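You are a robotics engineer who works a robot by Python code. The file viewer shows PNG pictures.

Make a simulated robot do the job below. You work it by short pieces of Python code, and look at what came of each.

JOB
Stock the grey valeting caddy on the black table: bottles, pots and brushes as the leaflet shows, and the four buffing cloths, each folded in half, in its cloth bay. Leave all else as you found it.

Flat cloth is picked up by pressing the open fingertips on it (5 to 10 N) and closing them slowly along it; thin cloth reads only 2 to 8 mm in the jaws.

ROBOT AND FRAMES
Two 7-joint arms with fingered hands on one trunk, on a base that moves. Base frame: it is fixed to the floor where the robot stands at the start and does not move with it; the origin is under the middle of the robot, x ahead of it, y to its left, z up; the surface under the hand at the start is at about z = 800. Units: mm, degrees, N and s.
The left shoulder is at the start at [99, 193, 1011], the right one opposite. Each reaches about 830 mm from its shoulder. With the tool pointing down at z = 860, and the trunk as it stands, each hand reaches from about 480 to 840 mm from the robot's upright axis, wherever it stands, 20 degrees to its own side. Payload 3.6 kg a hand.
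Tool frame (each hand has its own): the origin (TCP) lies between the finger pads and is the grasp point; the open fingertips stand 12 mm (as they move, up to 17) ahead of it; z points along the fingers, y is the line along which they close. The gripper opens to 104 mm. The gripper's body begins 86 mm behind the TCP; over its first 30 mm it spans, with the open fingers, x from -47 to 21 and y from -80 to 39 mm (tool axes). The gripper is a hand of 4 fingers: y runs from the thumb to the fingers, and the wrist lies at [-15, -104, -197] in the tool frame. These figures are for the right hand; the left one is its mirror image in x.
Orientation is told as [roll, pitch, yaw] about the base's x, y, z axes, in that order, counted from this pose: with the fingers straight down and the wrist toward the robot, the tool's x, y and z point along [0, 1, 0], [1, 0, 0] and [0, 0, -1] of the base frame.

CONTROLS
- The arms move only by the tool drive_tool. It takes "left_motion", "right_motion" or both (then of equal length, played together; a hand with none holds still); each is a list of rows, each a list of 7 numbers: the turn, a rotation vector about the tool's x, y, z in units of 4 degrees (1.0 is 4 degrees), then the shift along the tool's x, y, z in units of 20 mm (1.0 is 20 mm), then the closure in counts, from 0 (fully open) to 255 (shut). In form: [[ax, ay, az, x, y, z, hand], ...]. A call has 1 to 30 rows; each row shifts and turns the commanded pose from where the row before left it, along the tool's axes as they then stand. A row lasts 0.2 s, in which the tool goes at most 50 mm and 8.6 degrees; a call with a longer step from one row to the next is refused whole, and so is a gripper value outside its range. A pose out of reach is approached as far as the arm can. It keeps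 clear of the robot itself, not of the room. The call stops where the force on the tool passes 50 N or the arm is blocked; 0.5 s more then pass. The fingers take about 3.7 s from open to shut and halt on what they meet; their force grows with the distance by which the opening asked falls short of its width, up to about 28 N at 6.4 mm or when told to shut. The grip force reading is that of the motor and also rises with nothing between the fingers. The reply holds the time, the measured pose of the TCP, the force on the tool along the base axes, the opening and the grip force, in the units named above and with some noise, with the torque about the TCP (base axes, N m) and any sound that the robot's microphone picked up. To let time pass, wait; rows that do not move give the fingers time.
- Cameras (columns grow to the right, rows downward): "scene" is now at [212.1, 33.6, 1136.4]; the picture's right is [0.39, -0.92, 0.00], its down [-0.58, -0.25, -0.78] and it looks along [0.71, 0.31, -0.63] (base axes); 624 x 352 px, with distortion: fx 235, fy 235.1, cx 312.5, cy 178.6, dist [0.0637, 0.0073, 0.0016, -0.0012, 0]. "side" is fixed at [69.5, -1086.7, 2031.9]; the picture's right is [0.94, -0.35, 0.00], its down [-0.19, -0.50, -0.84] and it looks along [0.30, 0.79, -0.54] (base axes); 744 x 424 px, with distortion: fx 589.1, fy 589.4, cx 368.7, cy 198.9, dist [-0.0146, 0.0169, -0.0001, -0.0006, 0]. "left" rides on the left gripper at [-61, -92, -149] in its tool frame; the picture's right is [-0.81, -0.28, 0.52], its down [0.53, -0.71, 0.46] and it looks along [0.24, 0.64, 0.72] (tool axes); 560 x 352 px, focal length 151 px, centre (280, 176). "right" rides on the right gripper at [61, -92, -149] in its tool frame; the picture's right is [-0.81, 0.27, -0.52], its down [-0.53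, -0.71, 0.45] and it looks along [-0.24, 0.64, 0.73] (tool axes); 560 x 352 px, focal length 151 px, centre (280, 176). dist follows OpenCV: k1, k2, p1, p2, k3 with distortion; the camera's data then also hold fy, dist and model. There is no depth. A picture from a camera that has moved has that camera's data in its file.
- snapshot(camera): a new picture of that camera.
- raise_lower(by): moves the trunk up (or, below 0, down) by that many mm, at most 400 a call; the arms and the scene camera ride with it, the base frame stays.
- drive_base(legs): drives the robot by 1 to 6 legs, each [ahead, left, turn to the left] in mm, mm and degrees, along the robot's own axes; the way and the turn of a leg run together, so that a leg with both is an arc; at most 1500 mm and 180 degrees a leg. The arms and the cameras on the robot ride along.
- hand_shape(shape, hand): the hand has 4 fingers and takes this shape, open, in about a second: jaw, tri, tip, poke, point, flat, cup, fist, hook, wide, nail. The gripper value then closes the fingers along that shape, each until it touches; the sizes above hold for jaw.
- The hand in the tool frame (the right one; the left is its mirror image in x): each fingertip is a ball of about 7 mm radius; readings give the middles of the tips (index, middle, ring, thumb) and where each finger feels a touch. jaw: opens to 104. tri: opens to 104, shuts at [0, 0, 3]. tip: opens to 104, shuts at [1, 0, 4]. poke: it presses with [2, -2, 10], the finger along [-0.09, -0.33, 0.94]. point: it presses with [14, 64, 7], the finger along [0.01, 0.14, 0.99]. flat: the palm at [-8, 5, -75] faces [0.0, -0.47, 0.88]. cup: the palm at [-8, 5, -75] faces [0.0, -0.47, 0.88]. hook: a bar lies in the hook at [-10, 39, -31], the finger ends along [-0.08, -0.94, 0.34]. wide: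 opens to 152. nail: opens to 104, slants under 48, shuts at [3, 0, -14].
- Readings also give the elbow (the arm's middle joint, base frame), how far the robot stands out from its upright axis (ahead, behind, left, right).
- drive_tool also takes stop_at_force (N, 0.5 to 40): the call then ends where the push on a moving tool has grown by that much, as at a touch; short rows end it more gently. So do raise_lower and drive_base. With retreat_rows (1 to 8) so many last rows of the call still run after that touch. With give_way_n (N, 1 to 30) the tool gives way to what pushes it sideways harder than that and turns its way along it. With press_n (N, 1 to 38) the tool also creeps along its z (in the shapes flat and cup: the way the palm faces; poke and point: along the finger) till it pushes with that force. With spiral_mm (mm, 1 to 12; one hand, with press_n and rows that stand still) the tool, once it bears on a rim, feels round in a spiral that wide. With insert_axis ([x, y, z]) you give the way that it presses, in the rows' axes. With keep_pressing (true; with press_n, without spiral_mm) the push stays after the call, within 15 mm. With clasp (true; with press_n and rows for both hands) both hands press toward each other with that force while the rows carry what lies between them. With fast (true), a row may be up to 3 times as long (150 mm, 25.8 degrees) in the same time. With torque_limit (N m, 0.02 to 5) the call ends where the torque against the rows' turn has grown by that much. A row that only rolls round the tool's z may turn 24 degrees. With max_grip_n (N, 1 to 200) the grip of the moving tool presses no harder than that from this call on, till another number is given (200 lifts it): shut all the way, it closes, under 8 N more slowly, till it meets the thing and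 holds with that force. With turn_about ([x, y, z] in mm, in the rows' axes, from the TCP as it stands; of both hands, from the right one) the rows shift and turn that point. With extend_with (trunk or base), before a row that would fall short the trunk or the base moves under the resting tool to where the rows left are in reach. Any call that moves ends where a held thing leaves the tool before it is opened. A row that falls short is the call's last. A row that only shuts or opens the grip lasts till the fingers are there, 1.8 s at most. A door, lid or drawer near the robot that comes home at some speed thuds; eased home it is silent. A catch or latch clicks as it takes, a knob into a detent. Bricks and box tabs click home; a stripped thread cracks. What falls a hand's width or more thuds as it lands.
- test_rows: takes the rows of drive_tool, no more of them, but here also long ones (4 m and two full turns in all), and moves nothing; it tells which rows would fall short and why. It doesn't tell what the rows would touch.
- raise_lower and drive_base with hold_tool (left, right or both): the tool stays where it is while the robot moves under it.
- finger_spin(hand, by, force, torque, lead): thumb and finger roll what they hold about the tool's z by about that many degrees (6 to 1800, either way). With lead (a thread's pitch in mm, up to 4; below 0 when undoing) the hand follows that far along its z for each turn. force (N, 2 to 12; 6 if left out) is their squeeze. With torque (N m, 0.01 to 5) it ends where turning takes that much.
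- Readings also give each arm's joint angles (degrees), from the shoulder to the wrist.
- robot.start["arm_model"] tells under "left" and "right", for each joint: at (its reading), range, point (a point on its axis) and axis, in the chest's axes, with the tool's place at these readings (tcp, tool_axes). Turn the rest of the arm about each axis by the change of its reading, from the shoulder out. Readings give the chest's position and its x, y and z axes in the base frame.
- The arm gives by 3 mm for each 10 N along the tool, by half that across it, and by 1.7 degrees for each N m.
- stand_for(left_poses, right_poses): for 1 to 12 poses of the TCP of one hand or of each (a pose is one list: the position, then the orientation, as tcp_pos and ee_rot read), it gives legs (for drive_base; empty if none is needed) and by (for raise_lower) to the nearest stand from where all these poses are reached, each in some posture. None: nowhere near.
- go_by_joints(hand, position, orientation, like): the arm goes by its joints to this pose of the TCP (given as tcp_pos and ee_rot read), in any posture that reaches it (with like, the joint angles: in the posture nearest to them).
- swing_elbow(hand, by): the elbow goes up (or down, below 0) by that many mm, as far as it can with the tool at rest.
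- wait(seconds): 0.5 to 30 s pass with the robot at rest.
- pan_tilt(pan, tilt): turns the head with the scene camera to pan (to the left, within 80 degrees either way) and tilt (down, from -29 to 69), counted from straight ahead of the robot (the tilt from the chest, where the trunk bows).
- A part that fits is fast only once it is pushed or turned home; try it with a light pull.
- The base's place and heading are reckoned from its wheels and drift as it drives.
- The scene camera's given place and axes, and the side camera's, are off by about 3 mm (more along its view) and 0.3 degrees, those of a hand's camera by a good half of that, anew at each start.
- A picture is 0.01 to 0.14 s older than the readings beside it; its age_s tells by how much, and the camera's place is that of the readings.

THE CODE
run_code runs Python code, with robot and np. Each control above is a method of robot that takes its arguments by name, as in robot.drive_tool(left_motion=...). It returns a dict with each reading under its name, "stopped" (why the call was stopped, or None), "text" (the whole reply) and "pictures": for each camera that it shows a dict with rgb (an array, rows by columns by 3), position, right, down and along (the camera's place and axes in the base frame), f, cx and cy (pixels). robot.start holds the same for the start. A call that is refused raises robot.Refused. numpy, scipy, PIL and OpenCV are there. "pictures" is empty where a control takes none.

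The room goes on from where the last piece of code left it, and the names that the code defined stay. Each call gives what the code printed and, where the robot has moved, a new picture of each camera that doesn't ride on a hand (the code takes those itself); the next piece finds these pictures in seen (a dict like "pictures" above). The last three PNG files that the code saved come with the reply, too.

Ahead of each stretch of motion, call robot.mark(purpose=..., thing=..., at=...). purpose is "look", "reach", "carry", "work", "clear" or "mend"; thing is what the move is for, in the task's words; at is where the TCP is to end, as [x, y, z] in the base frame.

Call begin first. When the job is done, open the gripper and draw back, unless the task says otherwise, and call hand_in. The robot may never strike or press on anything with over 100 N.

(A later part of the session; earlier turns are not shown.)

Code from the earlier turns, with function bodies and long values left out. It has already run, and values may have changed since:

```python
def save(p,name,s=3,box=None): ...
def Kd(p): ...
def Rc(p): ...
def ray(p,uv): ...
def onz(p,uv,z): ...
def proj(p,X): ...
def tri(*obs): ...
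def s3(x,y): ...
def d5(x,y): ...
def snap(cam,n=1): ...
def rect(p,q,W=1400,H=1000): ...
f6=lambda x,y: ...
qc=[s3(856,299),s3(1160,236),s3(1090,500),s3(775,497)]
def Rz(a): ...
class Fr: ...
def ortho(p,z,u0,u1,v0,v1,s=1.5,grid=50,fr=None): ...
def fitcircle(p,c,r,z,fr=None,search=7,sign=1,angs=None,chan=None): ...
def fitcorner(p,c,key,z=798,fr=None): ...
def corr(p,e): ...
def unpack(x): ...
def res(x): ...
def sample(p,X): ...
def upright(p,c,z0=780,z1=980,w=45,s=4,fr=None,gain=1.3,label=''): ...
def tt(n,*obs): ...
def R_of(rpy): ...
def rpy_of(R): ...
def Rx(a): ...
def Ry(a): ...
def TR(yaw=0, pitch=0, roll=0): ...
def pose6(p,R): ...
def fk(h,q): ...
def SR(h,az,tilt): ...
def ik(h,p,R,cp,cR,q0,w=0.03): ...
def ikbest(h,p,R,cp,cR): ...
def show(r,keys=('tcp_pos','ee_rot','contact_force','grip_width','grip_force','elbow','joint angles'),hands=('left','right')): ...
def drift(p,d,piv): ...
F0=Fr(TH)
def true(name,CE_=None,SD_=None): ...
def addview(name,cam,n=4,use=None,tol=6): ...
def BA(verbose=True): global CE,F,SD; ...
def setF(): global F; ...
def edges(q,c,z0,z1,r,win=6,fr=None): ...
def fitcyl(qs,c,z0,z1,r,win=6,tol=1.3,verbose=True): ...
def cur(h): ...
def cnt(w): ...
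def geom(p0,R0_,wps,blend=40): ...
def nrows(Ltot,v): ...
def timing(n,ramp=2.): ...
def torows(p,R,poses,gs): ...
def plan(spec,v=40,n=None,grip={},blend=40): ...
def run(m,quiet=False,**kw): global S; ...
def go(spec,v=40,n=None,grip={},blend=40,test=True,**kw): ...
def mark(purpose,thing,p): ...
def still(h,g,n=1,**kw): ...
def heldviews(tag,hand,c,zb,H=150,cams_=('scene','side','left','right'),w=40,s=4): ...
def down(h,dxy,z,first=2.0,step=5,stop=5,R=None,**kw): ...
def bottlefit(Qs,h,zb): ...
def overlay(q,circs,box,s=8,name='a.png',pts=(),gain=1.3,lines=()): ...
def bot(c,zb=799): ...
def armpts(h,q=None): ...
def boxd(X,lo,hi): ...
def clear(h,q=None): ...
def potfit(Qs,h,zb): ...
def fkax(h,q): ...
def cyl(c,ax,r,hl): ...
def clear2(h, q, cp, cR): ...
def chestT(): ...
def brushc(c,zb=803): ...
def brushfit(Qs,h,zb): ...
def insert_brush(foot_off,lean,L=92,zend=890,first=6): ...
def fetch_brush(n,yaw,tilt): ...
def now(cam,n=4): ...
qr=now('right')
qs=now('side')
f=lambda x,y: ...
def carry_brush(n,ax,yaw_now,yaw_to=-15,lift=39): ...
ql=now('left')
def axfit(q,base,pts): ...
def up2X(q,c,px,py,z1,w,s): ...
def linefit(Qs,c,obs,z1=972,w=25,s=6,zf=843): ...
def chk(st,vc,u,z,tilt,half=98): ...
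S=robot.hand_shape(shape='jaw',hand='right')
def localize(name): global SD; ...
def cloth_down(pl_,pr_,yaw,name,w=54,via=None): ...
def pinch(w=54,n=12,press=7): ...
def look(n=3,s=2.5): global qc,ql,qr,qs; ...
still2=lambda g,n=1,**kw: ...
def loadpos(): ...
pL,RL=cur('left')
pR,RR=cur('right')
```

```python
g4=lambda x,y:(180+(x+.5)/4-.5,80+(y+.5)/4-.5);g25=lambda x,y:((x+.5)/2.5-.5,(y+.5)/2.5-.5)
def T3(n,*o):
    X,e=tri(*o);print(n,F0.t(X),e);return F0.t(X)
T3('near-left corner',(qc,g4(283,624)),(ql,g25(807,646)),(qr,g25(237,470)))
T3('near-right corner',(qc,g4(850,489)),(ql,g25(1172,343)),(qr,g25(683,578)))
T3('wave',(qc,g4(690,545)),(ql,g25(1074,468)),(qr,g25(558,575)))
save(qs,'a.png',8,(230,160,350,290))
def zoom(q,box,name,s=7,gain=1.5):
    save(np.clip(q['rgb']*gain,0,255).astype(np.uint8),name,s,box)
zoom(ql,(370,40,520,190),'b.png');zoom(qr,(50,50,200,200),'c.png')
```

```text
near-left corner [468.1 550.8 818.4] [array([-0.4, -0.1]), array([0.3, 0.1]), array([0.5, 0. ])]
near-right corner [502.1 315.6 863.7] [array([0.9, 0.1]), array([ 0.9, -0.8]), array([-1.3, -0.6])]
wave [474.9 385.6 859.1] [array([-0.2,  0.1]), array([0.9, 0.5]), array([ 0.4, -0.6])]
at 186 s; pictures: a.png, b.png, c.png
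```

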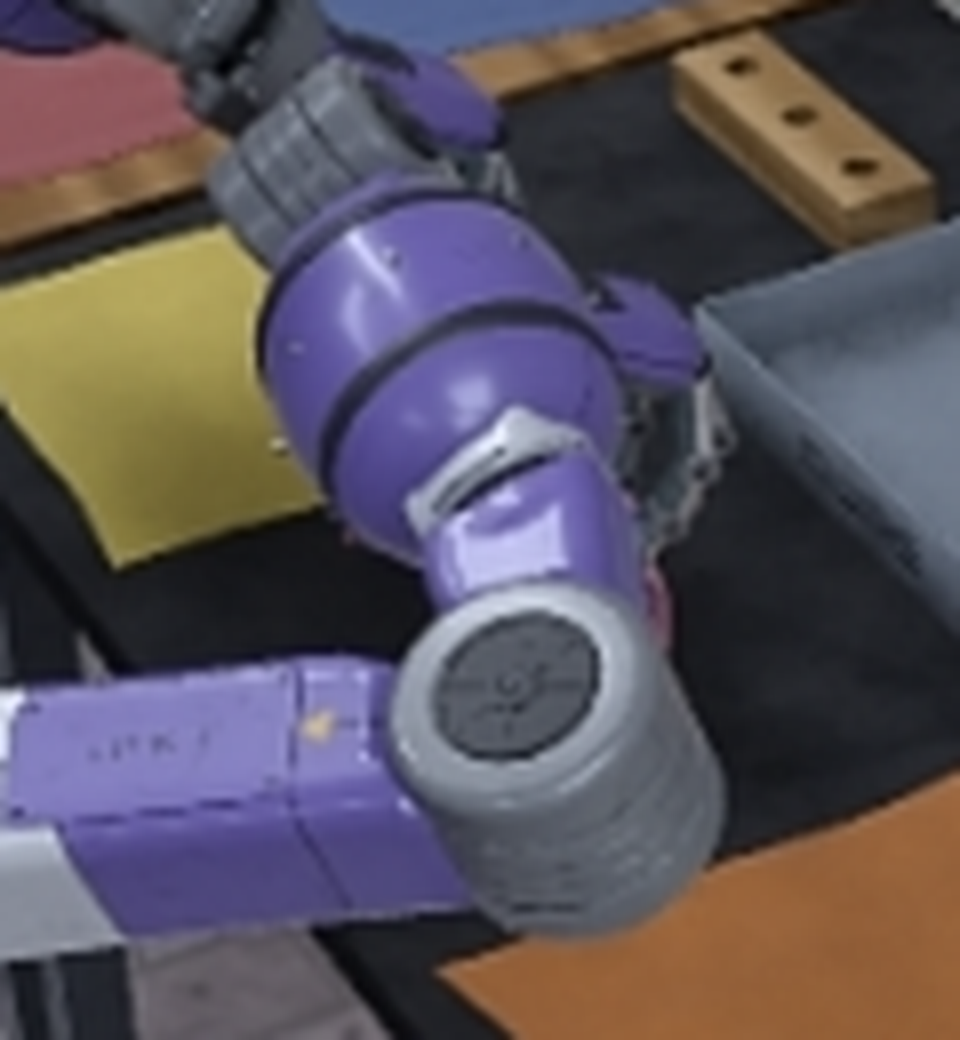

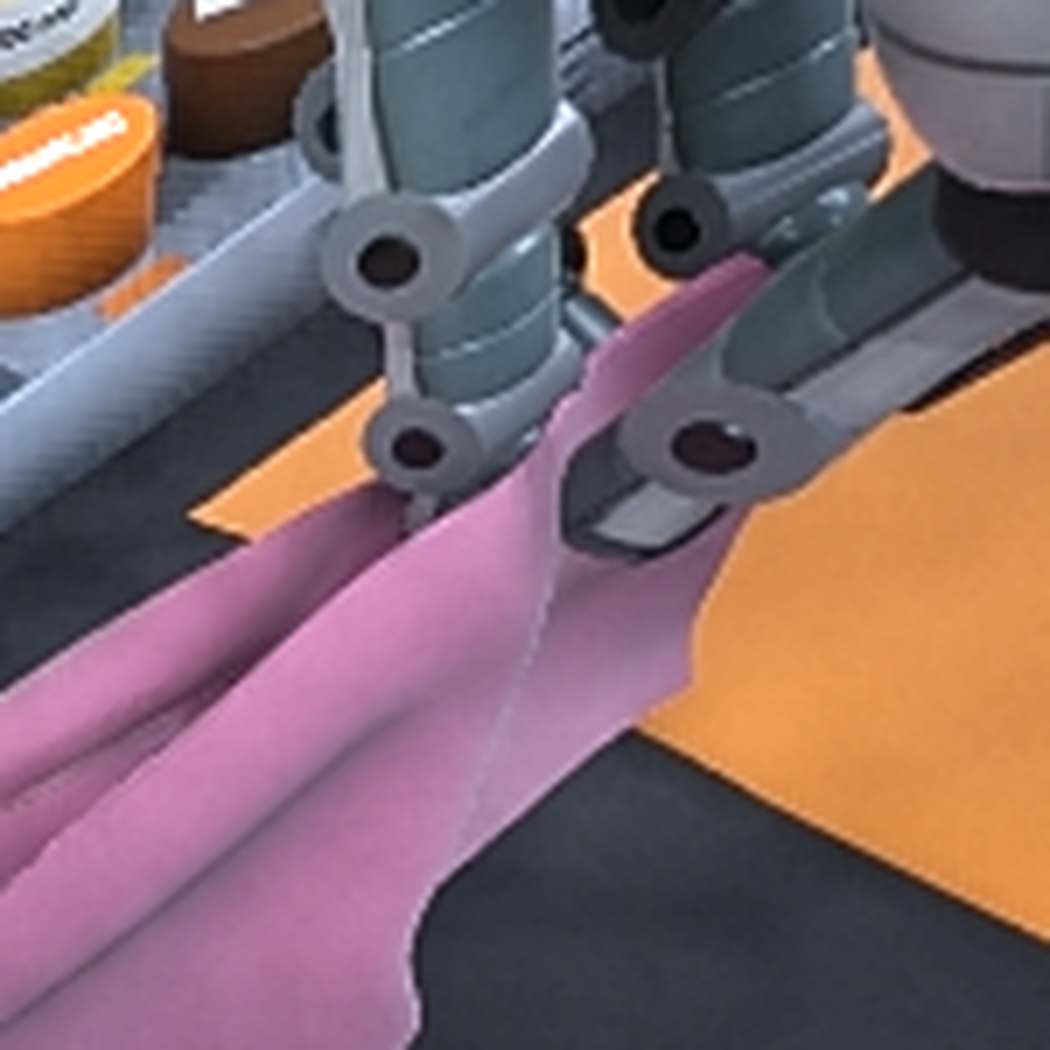

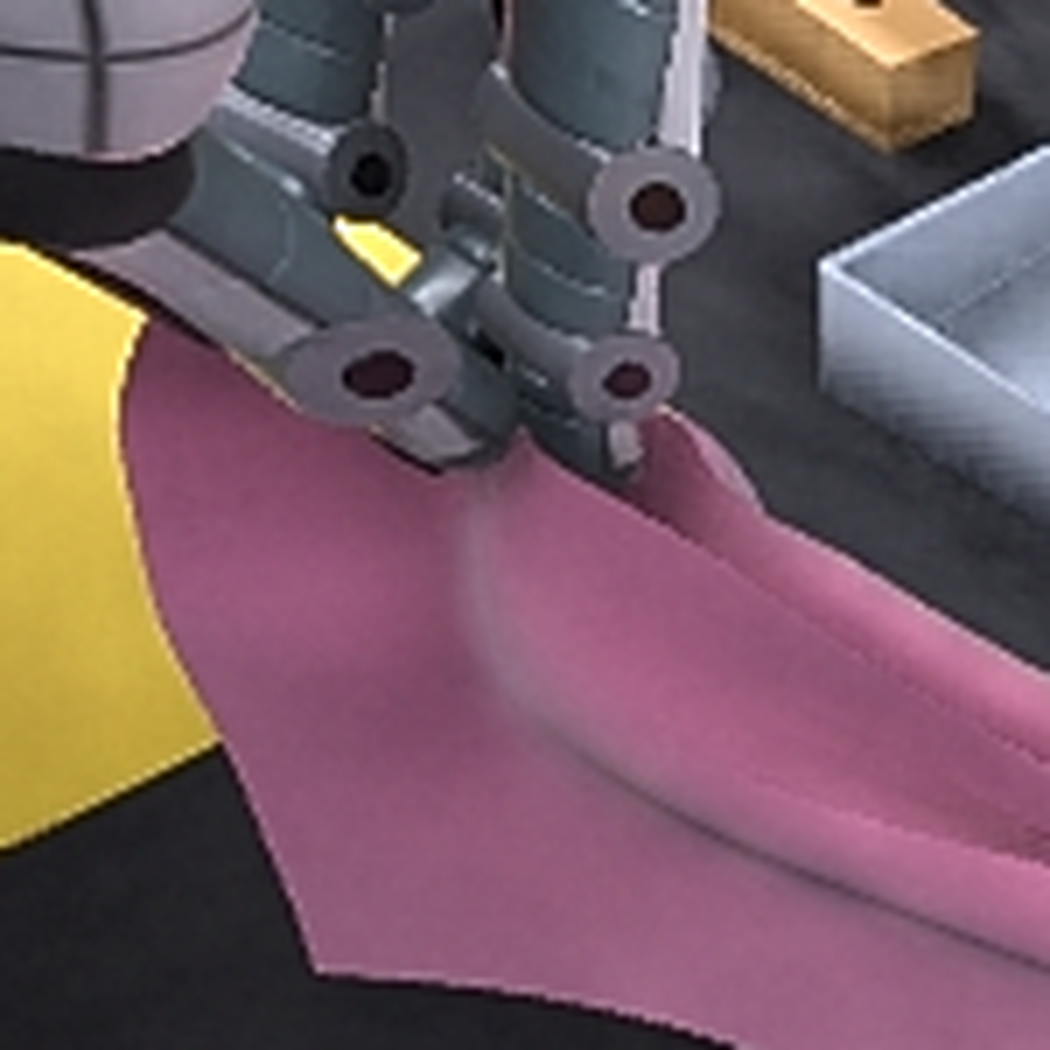

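```python
def both(wps,dl=(0,0),dr=(0,0),half=93,vc=449,**kw):
    sp={'left':[],'right':[]}
    for w in wps:
        u,z,t=w[:3];b=w[3] if len(w)>3 else 40
        sp['left'].append(((u+dl[0],vc+half+dl[1],z),TR(0,-t),b));sp['right'].append(((u+dr[0],vc-half+dr[1],z),TR(0,-t),b))
    return go(sp,**kw)
mark('carry','pink cloth',(818,542,830))
both([(620,935,8),(730,905,14),(785,885,17)],dl=(-2,0),dr=(2,0),v=22)
look();save(qc,'c.png',5,(200,70,430,220))
```

```text
t 189.4 stopped: None
  left T [783.3 541.6 885.2] rpy [  0.2 -16.8  -0.3] F [-0.3 -0.4 -0.1] w 2.0 g 28.0 elb [ 401.  734. 1006.] q [125.  23. -79.  68.  44. -60.  52.]
  right T [787.9 355.8 885.7] rpy [ -0.2 -17.3   0.2] F [-0.3  0.5 -0.5] w 3.5 g 27.8 elb [ 404.  160. 1019.] q [ 128.   23.  -85.   67. -133.   58. -125.]
    left joints allow a turn about the tool's z of : [60.0, -60.0]
    right joints allow a turn about the tool's z of : [60.0, -30.0]
at 190 s; pictures: scene, side, a.png, b.png, c.png
```

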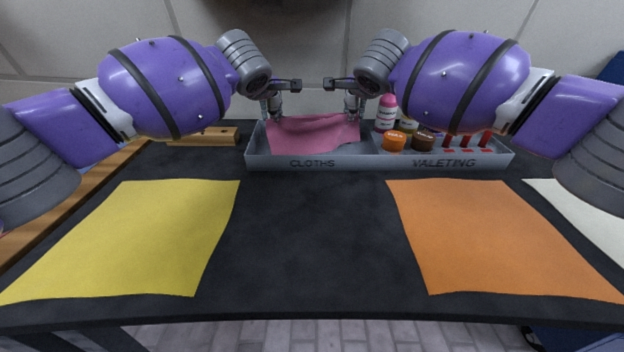

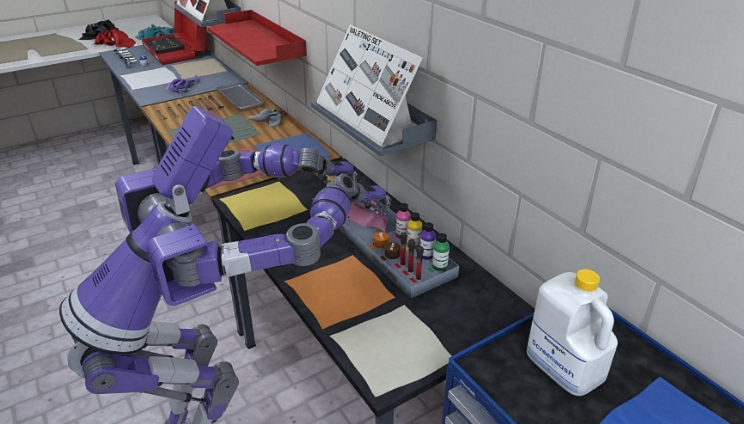

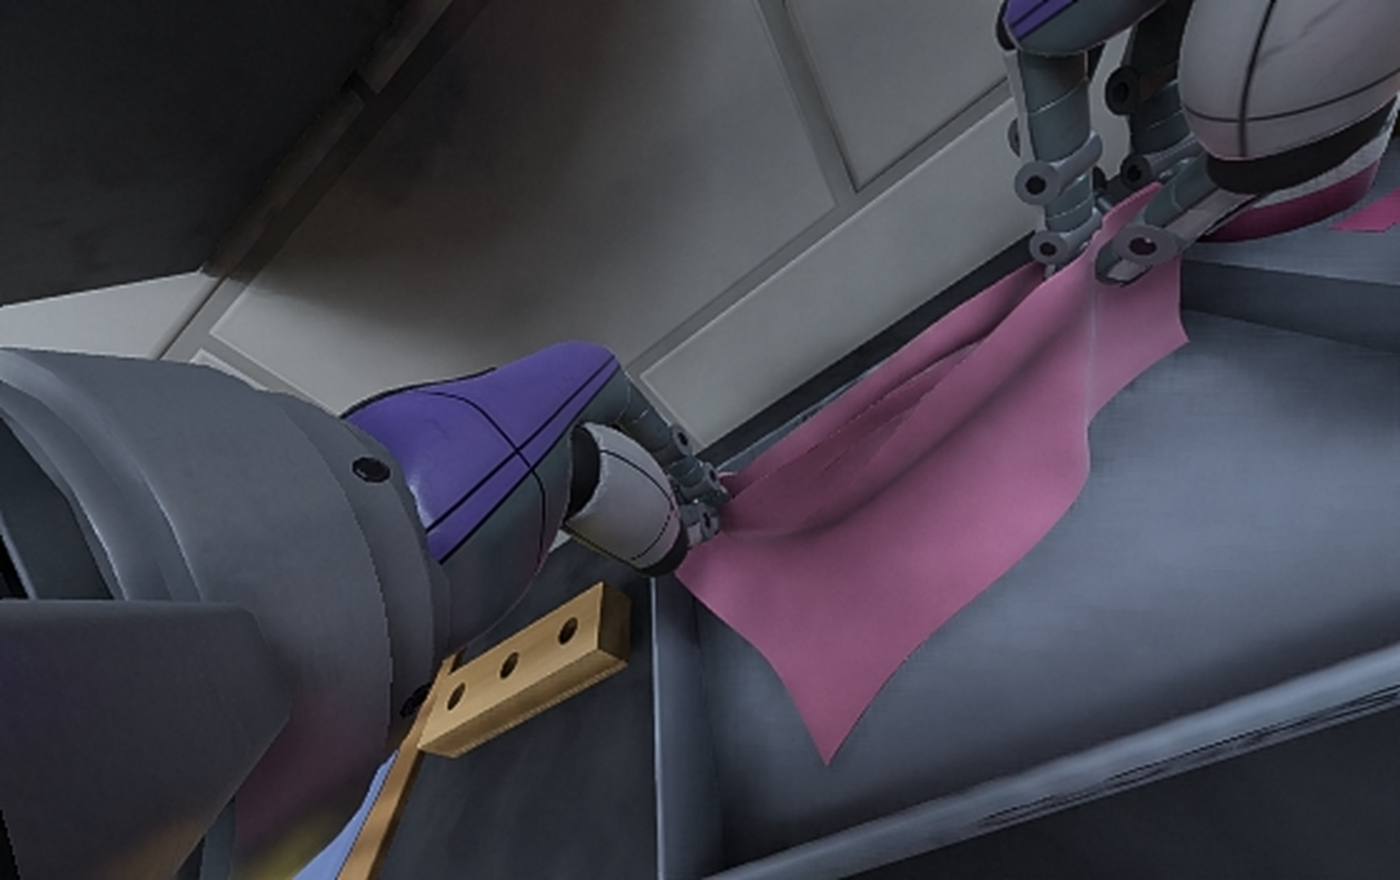

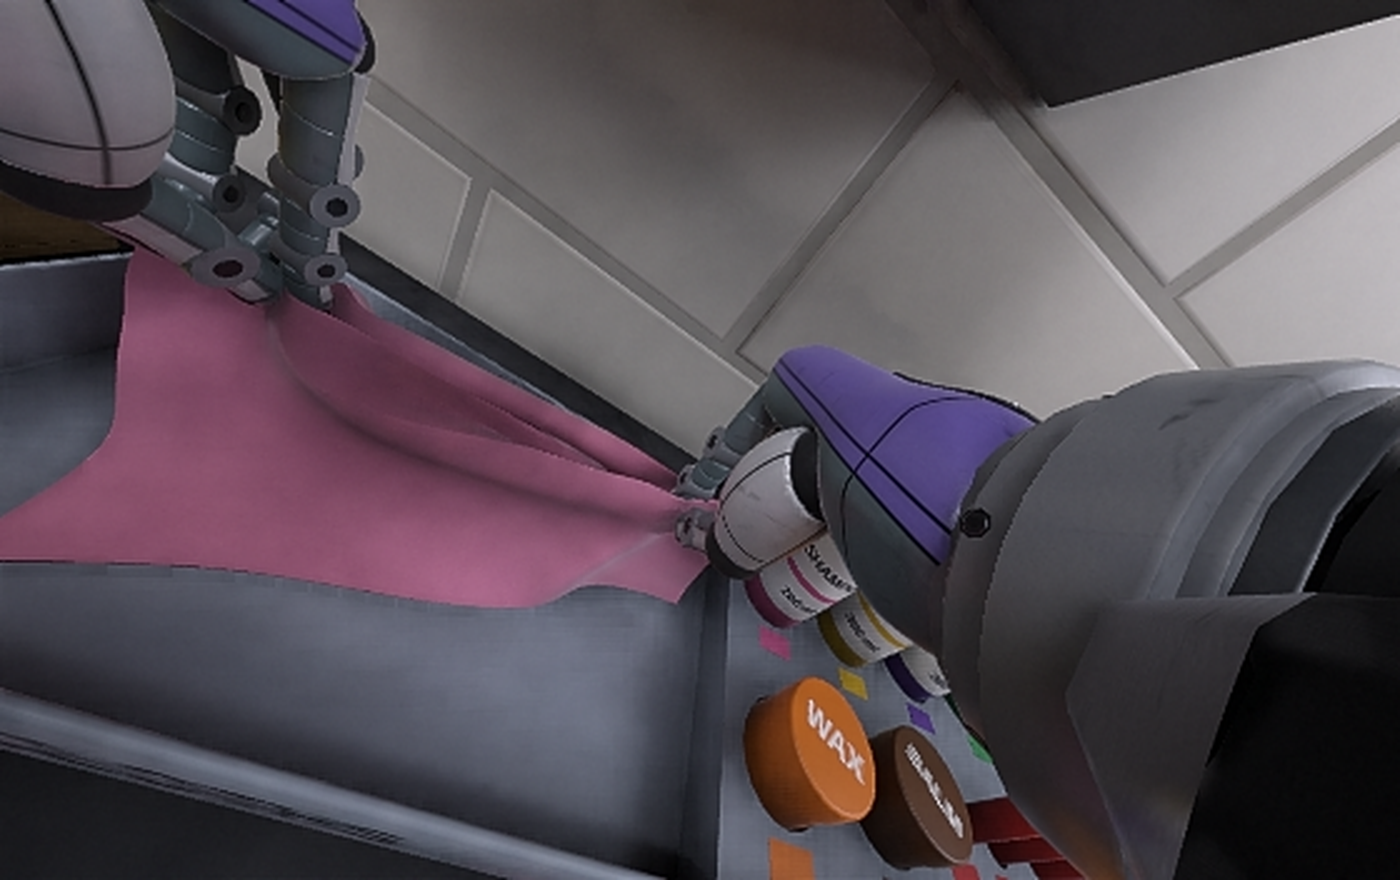

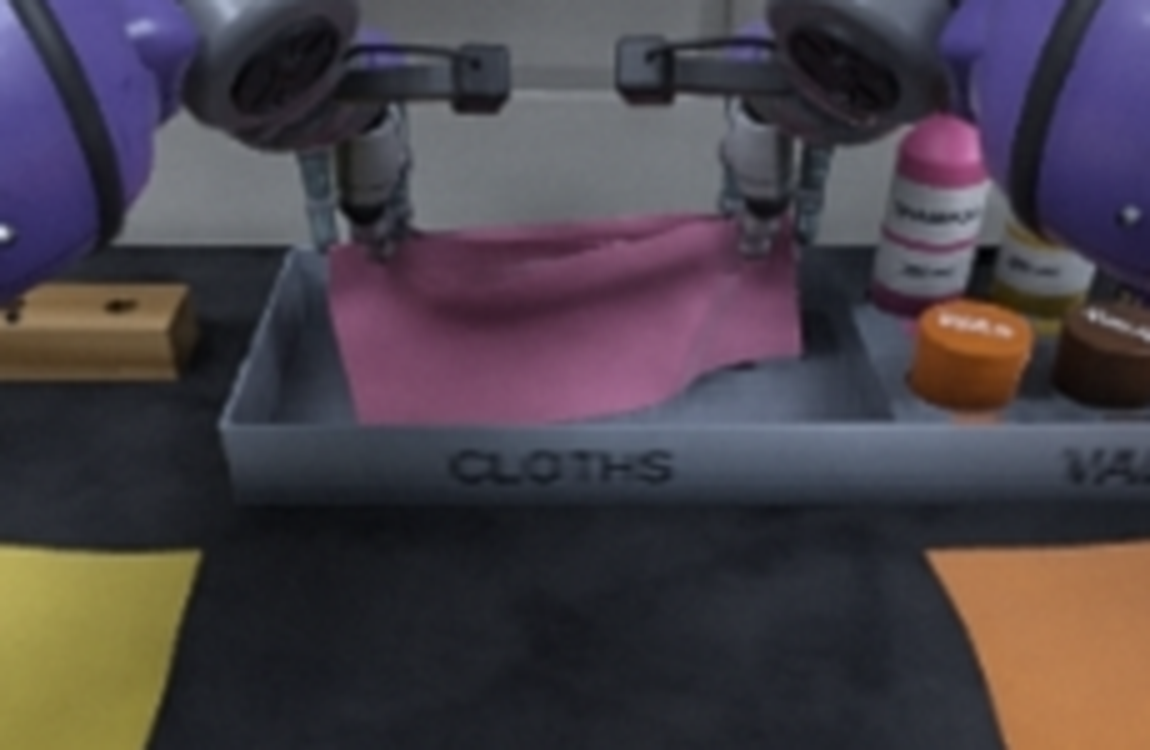

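```python
g5=lambda x,y:(200+(x+.5)/5-.5,70+(y+.5)/5-.5)
print('NL on floor',F0.t(onz(ql,g25(828,765),805)))
T3('near-right corner',(qc,g5(802,357)),(ql,g25(1188,340)),(qr,g25(680,601)))
print('spot',F0.t(onz(qc,g5(740,368),805)),F0.t(qc['position']))
save(np.clip(qs['rgb']*1.4,0,255).astype(np.uint8),'a.png',12,(335,175,420,250))
save(np.clip(qc['rgb']*1.8,0,255).astype(np.uint8),'b.png',12,(255,100,375,165))
zoom(qr,(190,160,310,260),'c.png',9,1.9)
```

```text
NL on floor [701.3 547.7 805. ]
near-right corner [794.4 317.1 810.9] [array([ 0.9, -0.5]), array([-0. ,  0.1]), array([-1.6, -0.1])]
spot [789.8 353.4 805. ] [ 223.4  445.5 1136.8]
at 190 s; pictures: a.png, b.png, c.png
```

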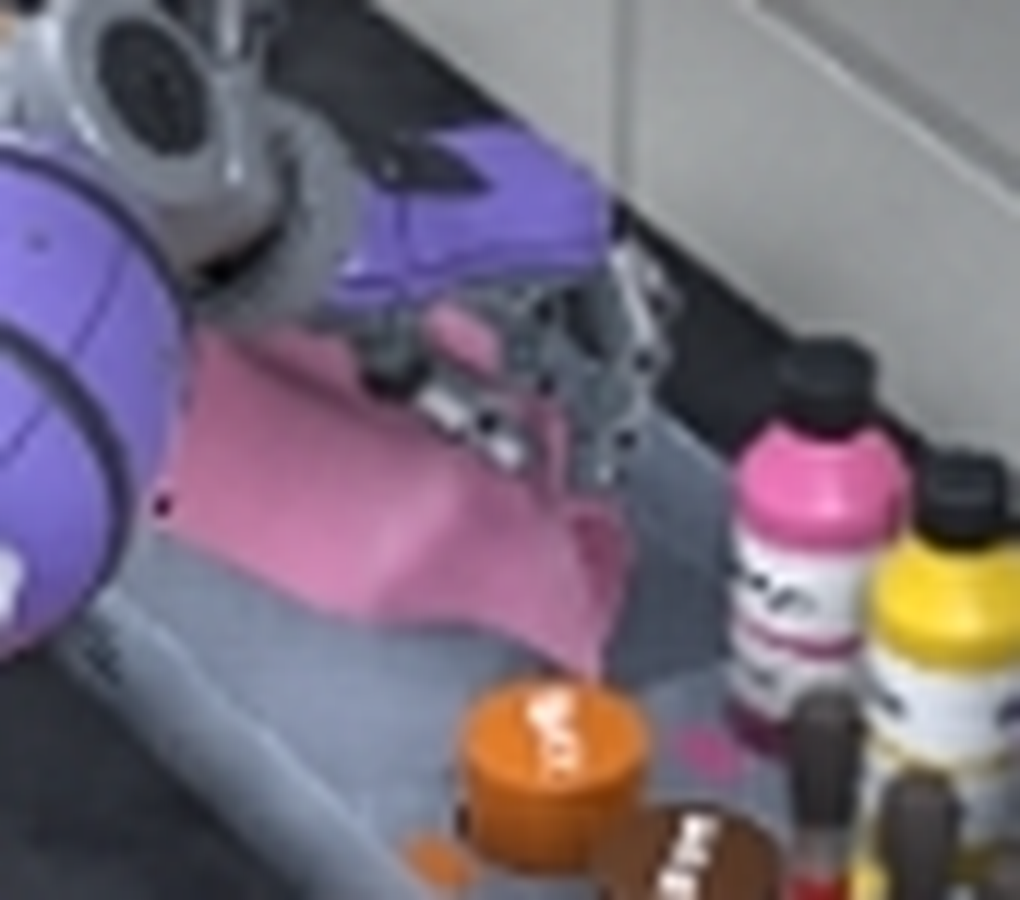

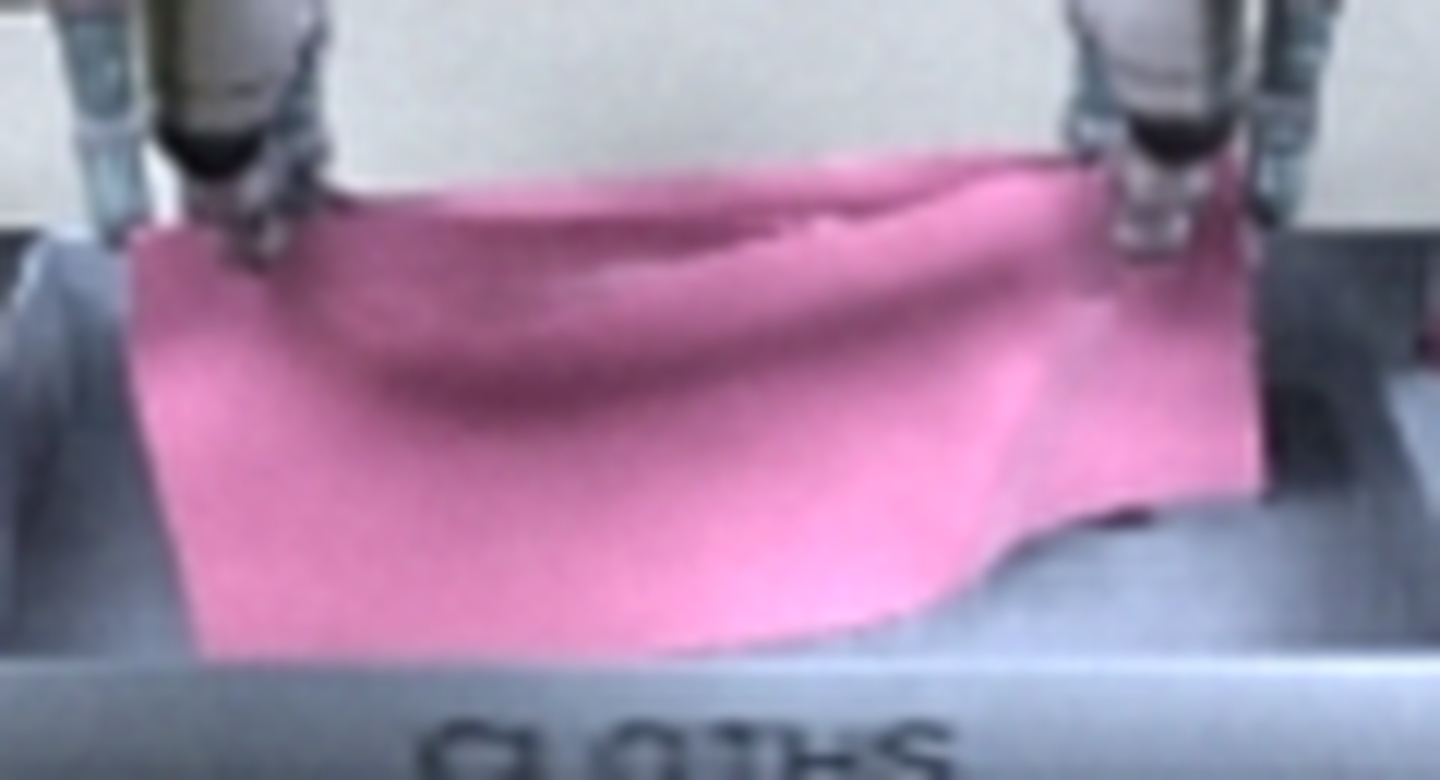

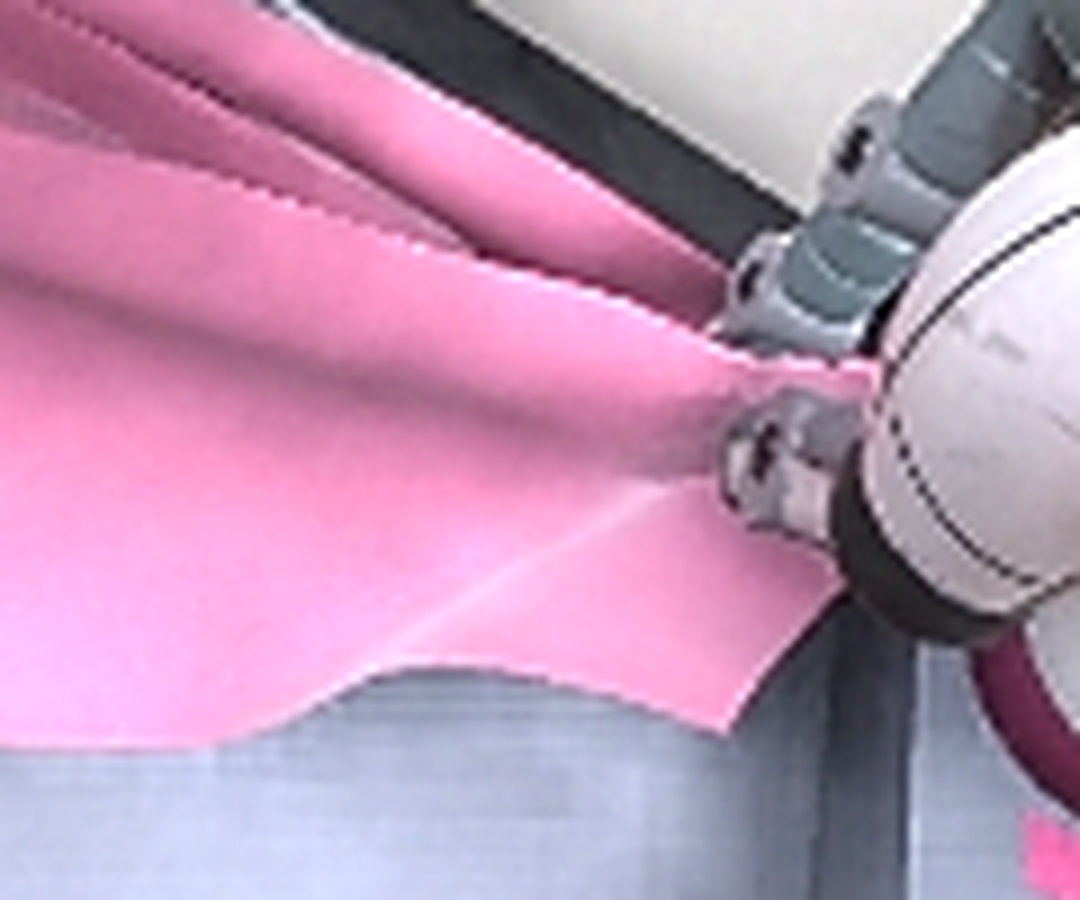

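```python
mark('mend','pink cloth',(700,542,925))
both([(770,950,13,25),(700,950,8,15),(698,925,8)],dl=(-2,0),dr=(2,0),v=22)
look();save(np.clip(qs['rgb']*1.4,0,255).astype(np.uint8),'c.png',12,(325,165,410,245))
```

```text
t 192.1 stopped: None
  left T [695.5 541.3 924.7] rpy [-0.3 -8.1  0.3] F [-0.2 -0.3  0.1] w 2.0 g 27.7 elb [ 385.  772. 1029.] q [129.  30. -76.  86.  54. -79.  55.]
  right T [699.4 355.8 925.1] rpy [ 0.4 -8.  -0.2] F [ 0.2 -0.  -0.1] w 3.5 g 27.7 elb [ 387.  122. 1049.] q [ 134.   31.  -83.   86. -123.   75. -122.]
    left joints allow a turn about the tool's z of : [90.0, -90.0]
    right joints allow a turn about the tool's z of : [90.0, -30.0]
at 193 s; pictures: scene, side, a.png, b.png, c.png
```

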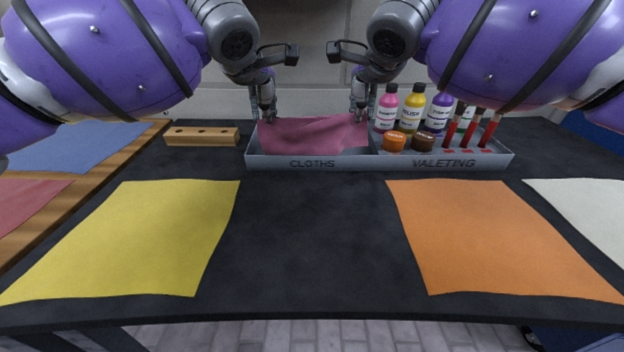

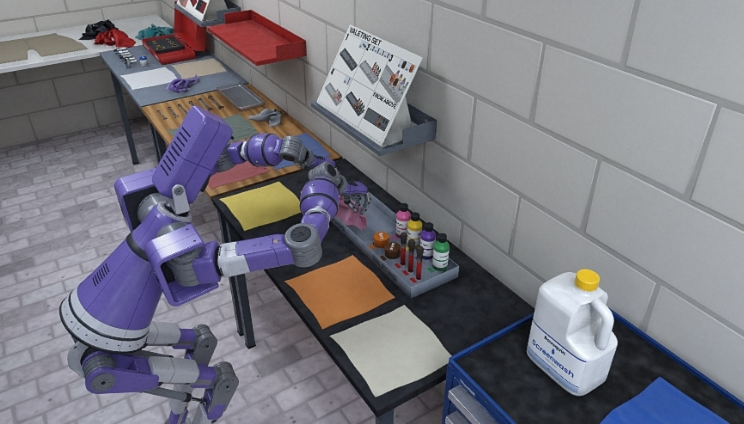

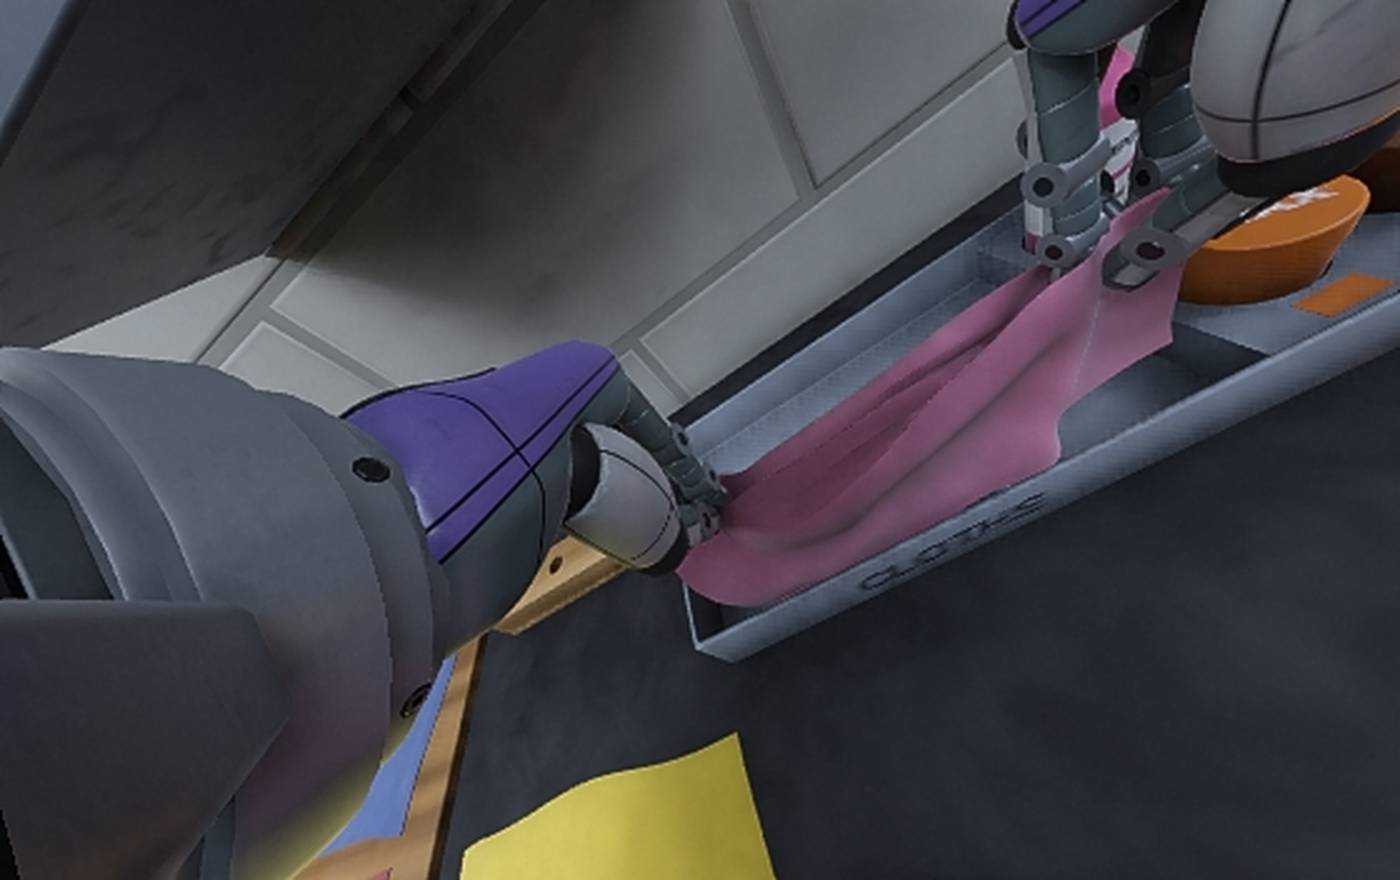

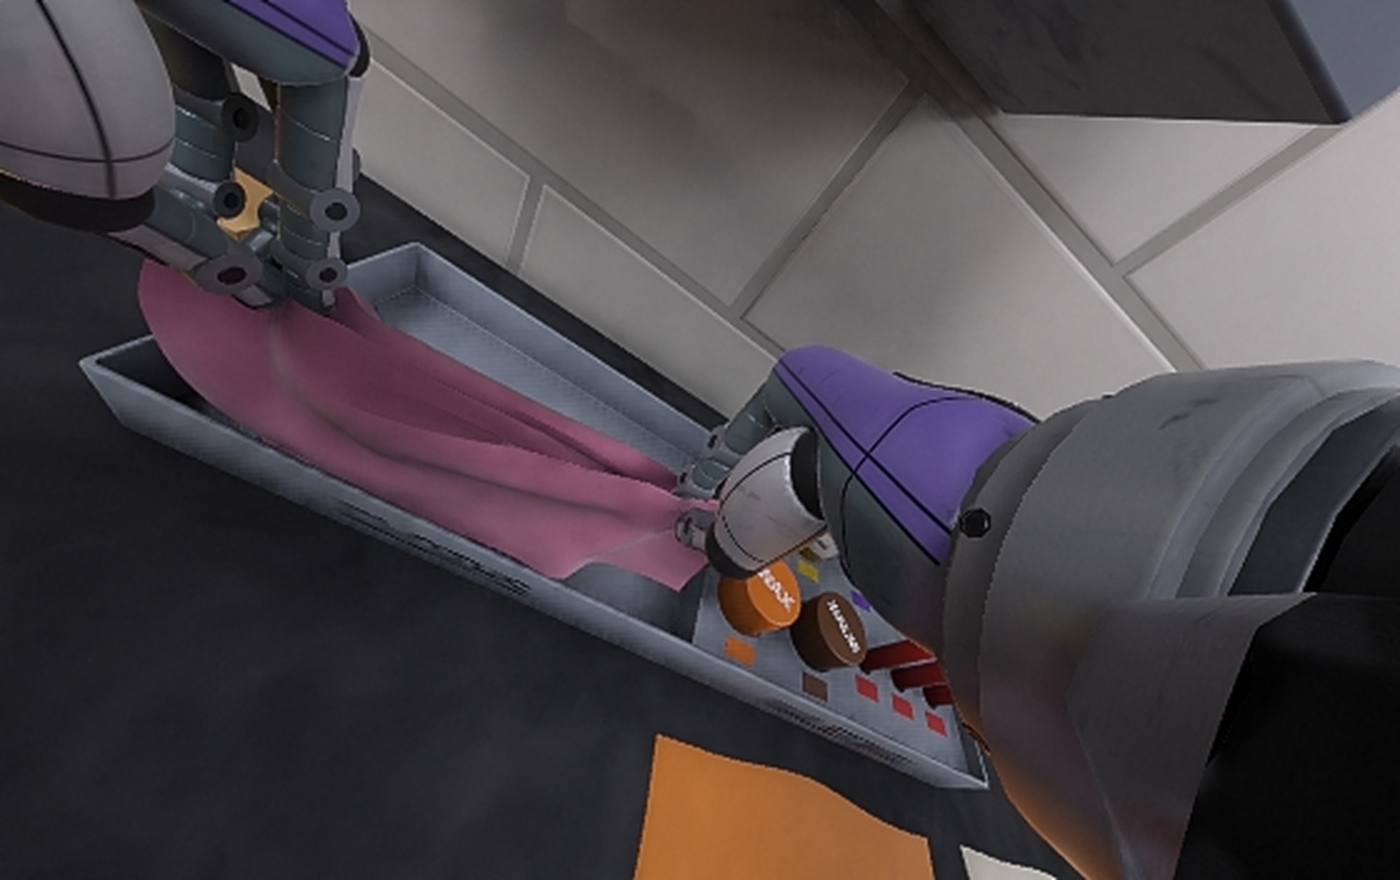

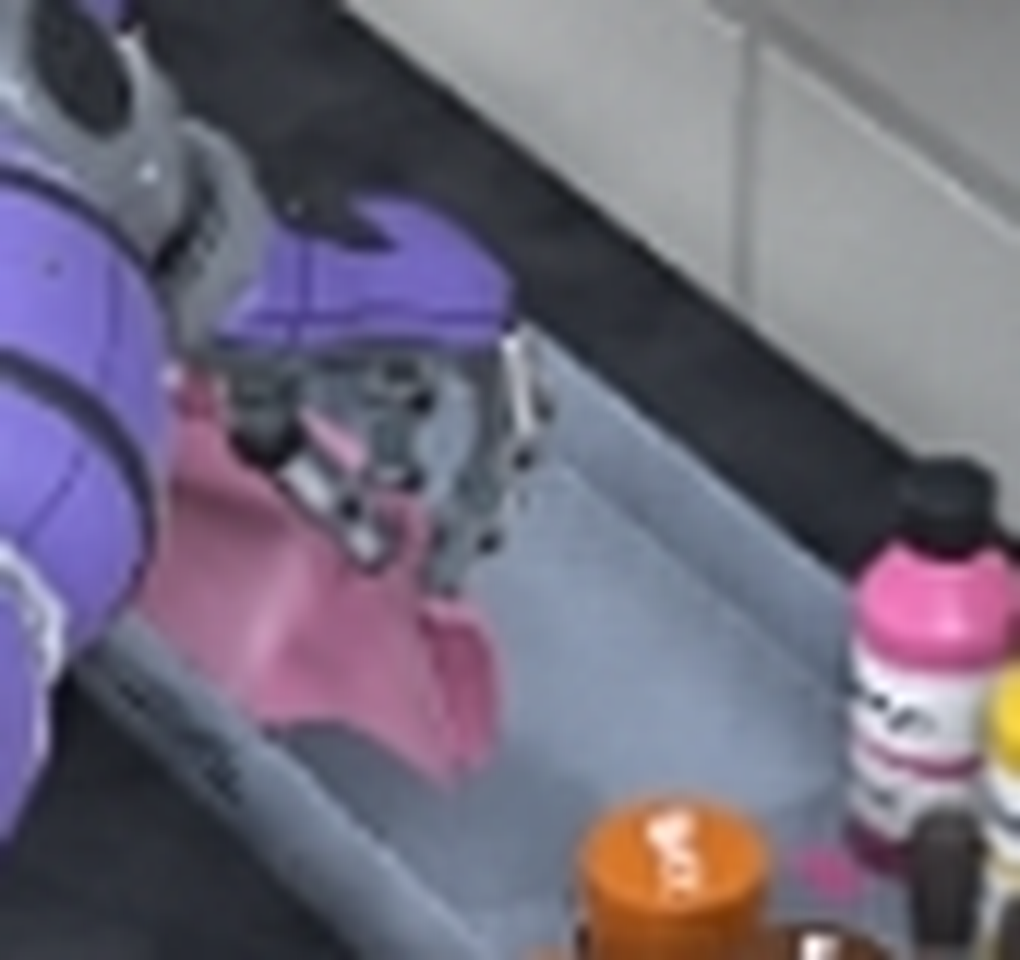

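```python
mark('mend','pink cloth',(820,542,836))
both([(690,978,6,25),(608,968,4,25),(622,915,6,25),(690,870,12,30),(765,850,16,30),(812,838,18)],dl=(0,0),dr=(0,0),v=22)
look();save(np.clip(qs['rgb']*1.4,0,255).astype(np.uint8),'c.png',12,(335,175,420,250))
```

```text
t 198.0 stopped: None
  left T [812.3 542.2 838.5] rpy [ -0.  -17.9   0.2] F [-0.5 -0.8  0.1] w 0.0 g 27.7 elb [406. 709. 985.] q [121.  18. -81.  57.  41. -52.  51.]
  right T [811.7 356.4 837.5] rpy [ -0.4 -17.7   0.3] F [-0.2  0.6 -0.4] w 3.5 g 27.5 elb [410. 183. 998.] q [ 124.   19.  -88.   57. -135.   50. -125.]
    left joints allow a turn about the tool's z of : [40.0, -50.0]
    right joints allow a turn about the tool's z of : [50.0, -20.0]
at 198 s; pictures: scene, side, a.png, b.png, c.png
```

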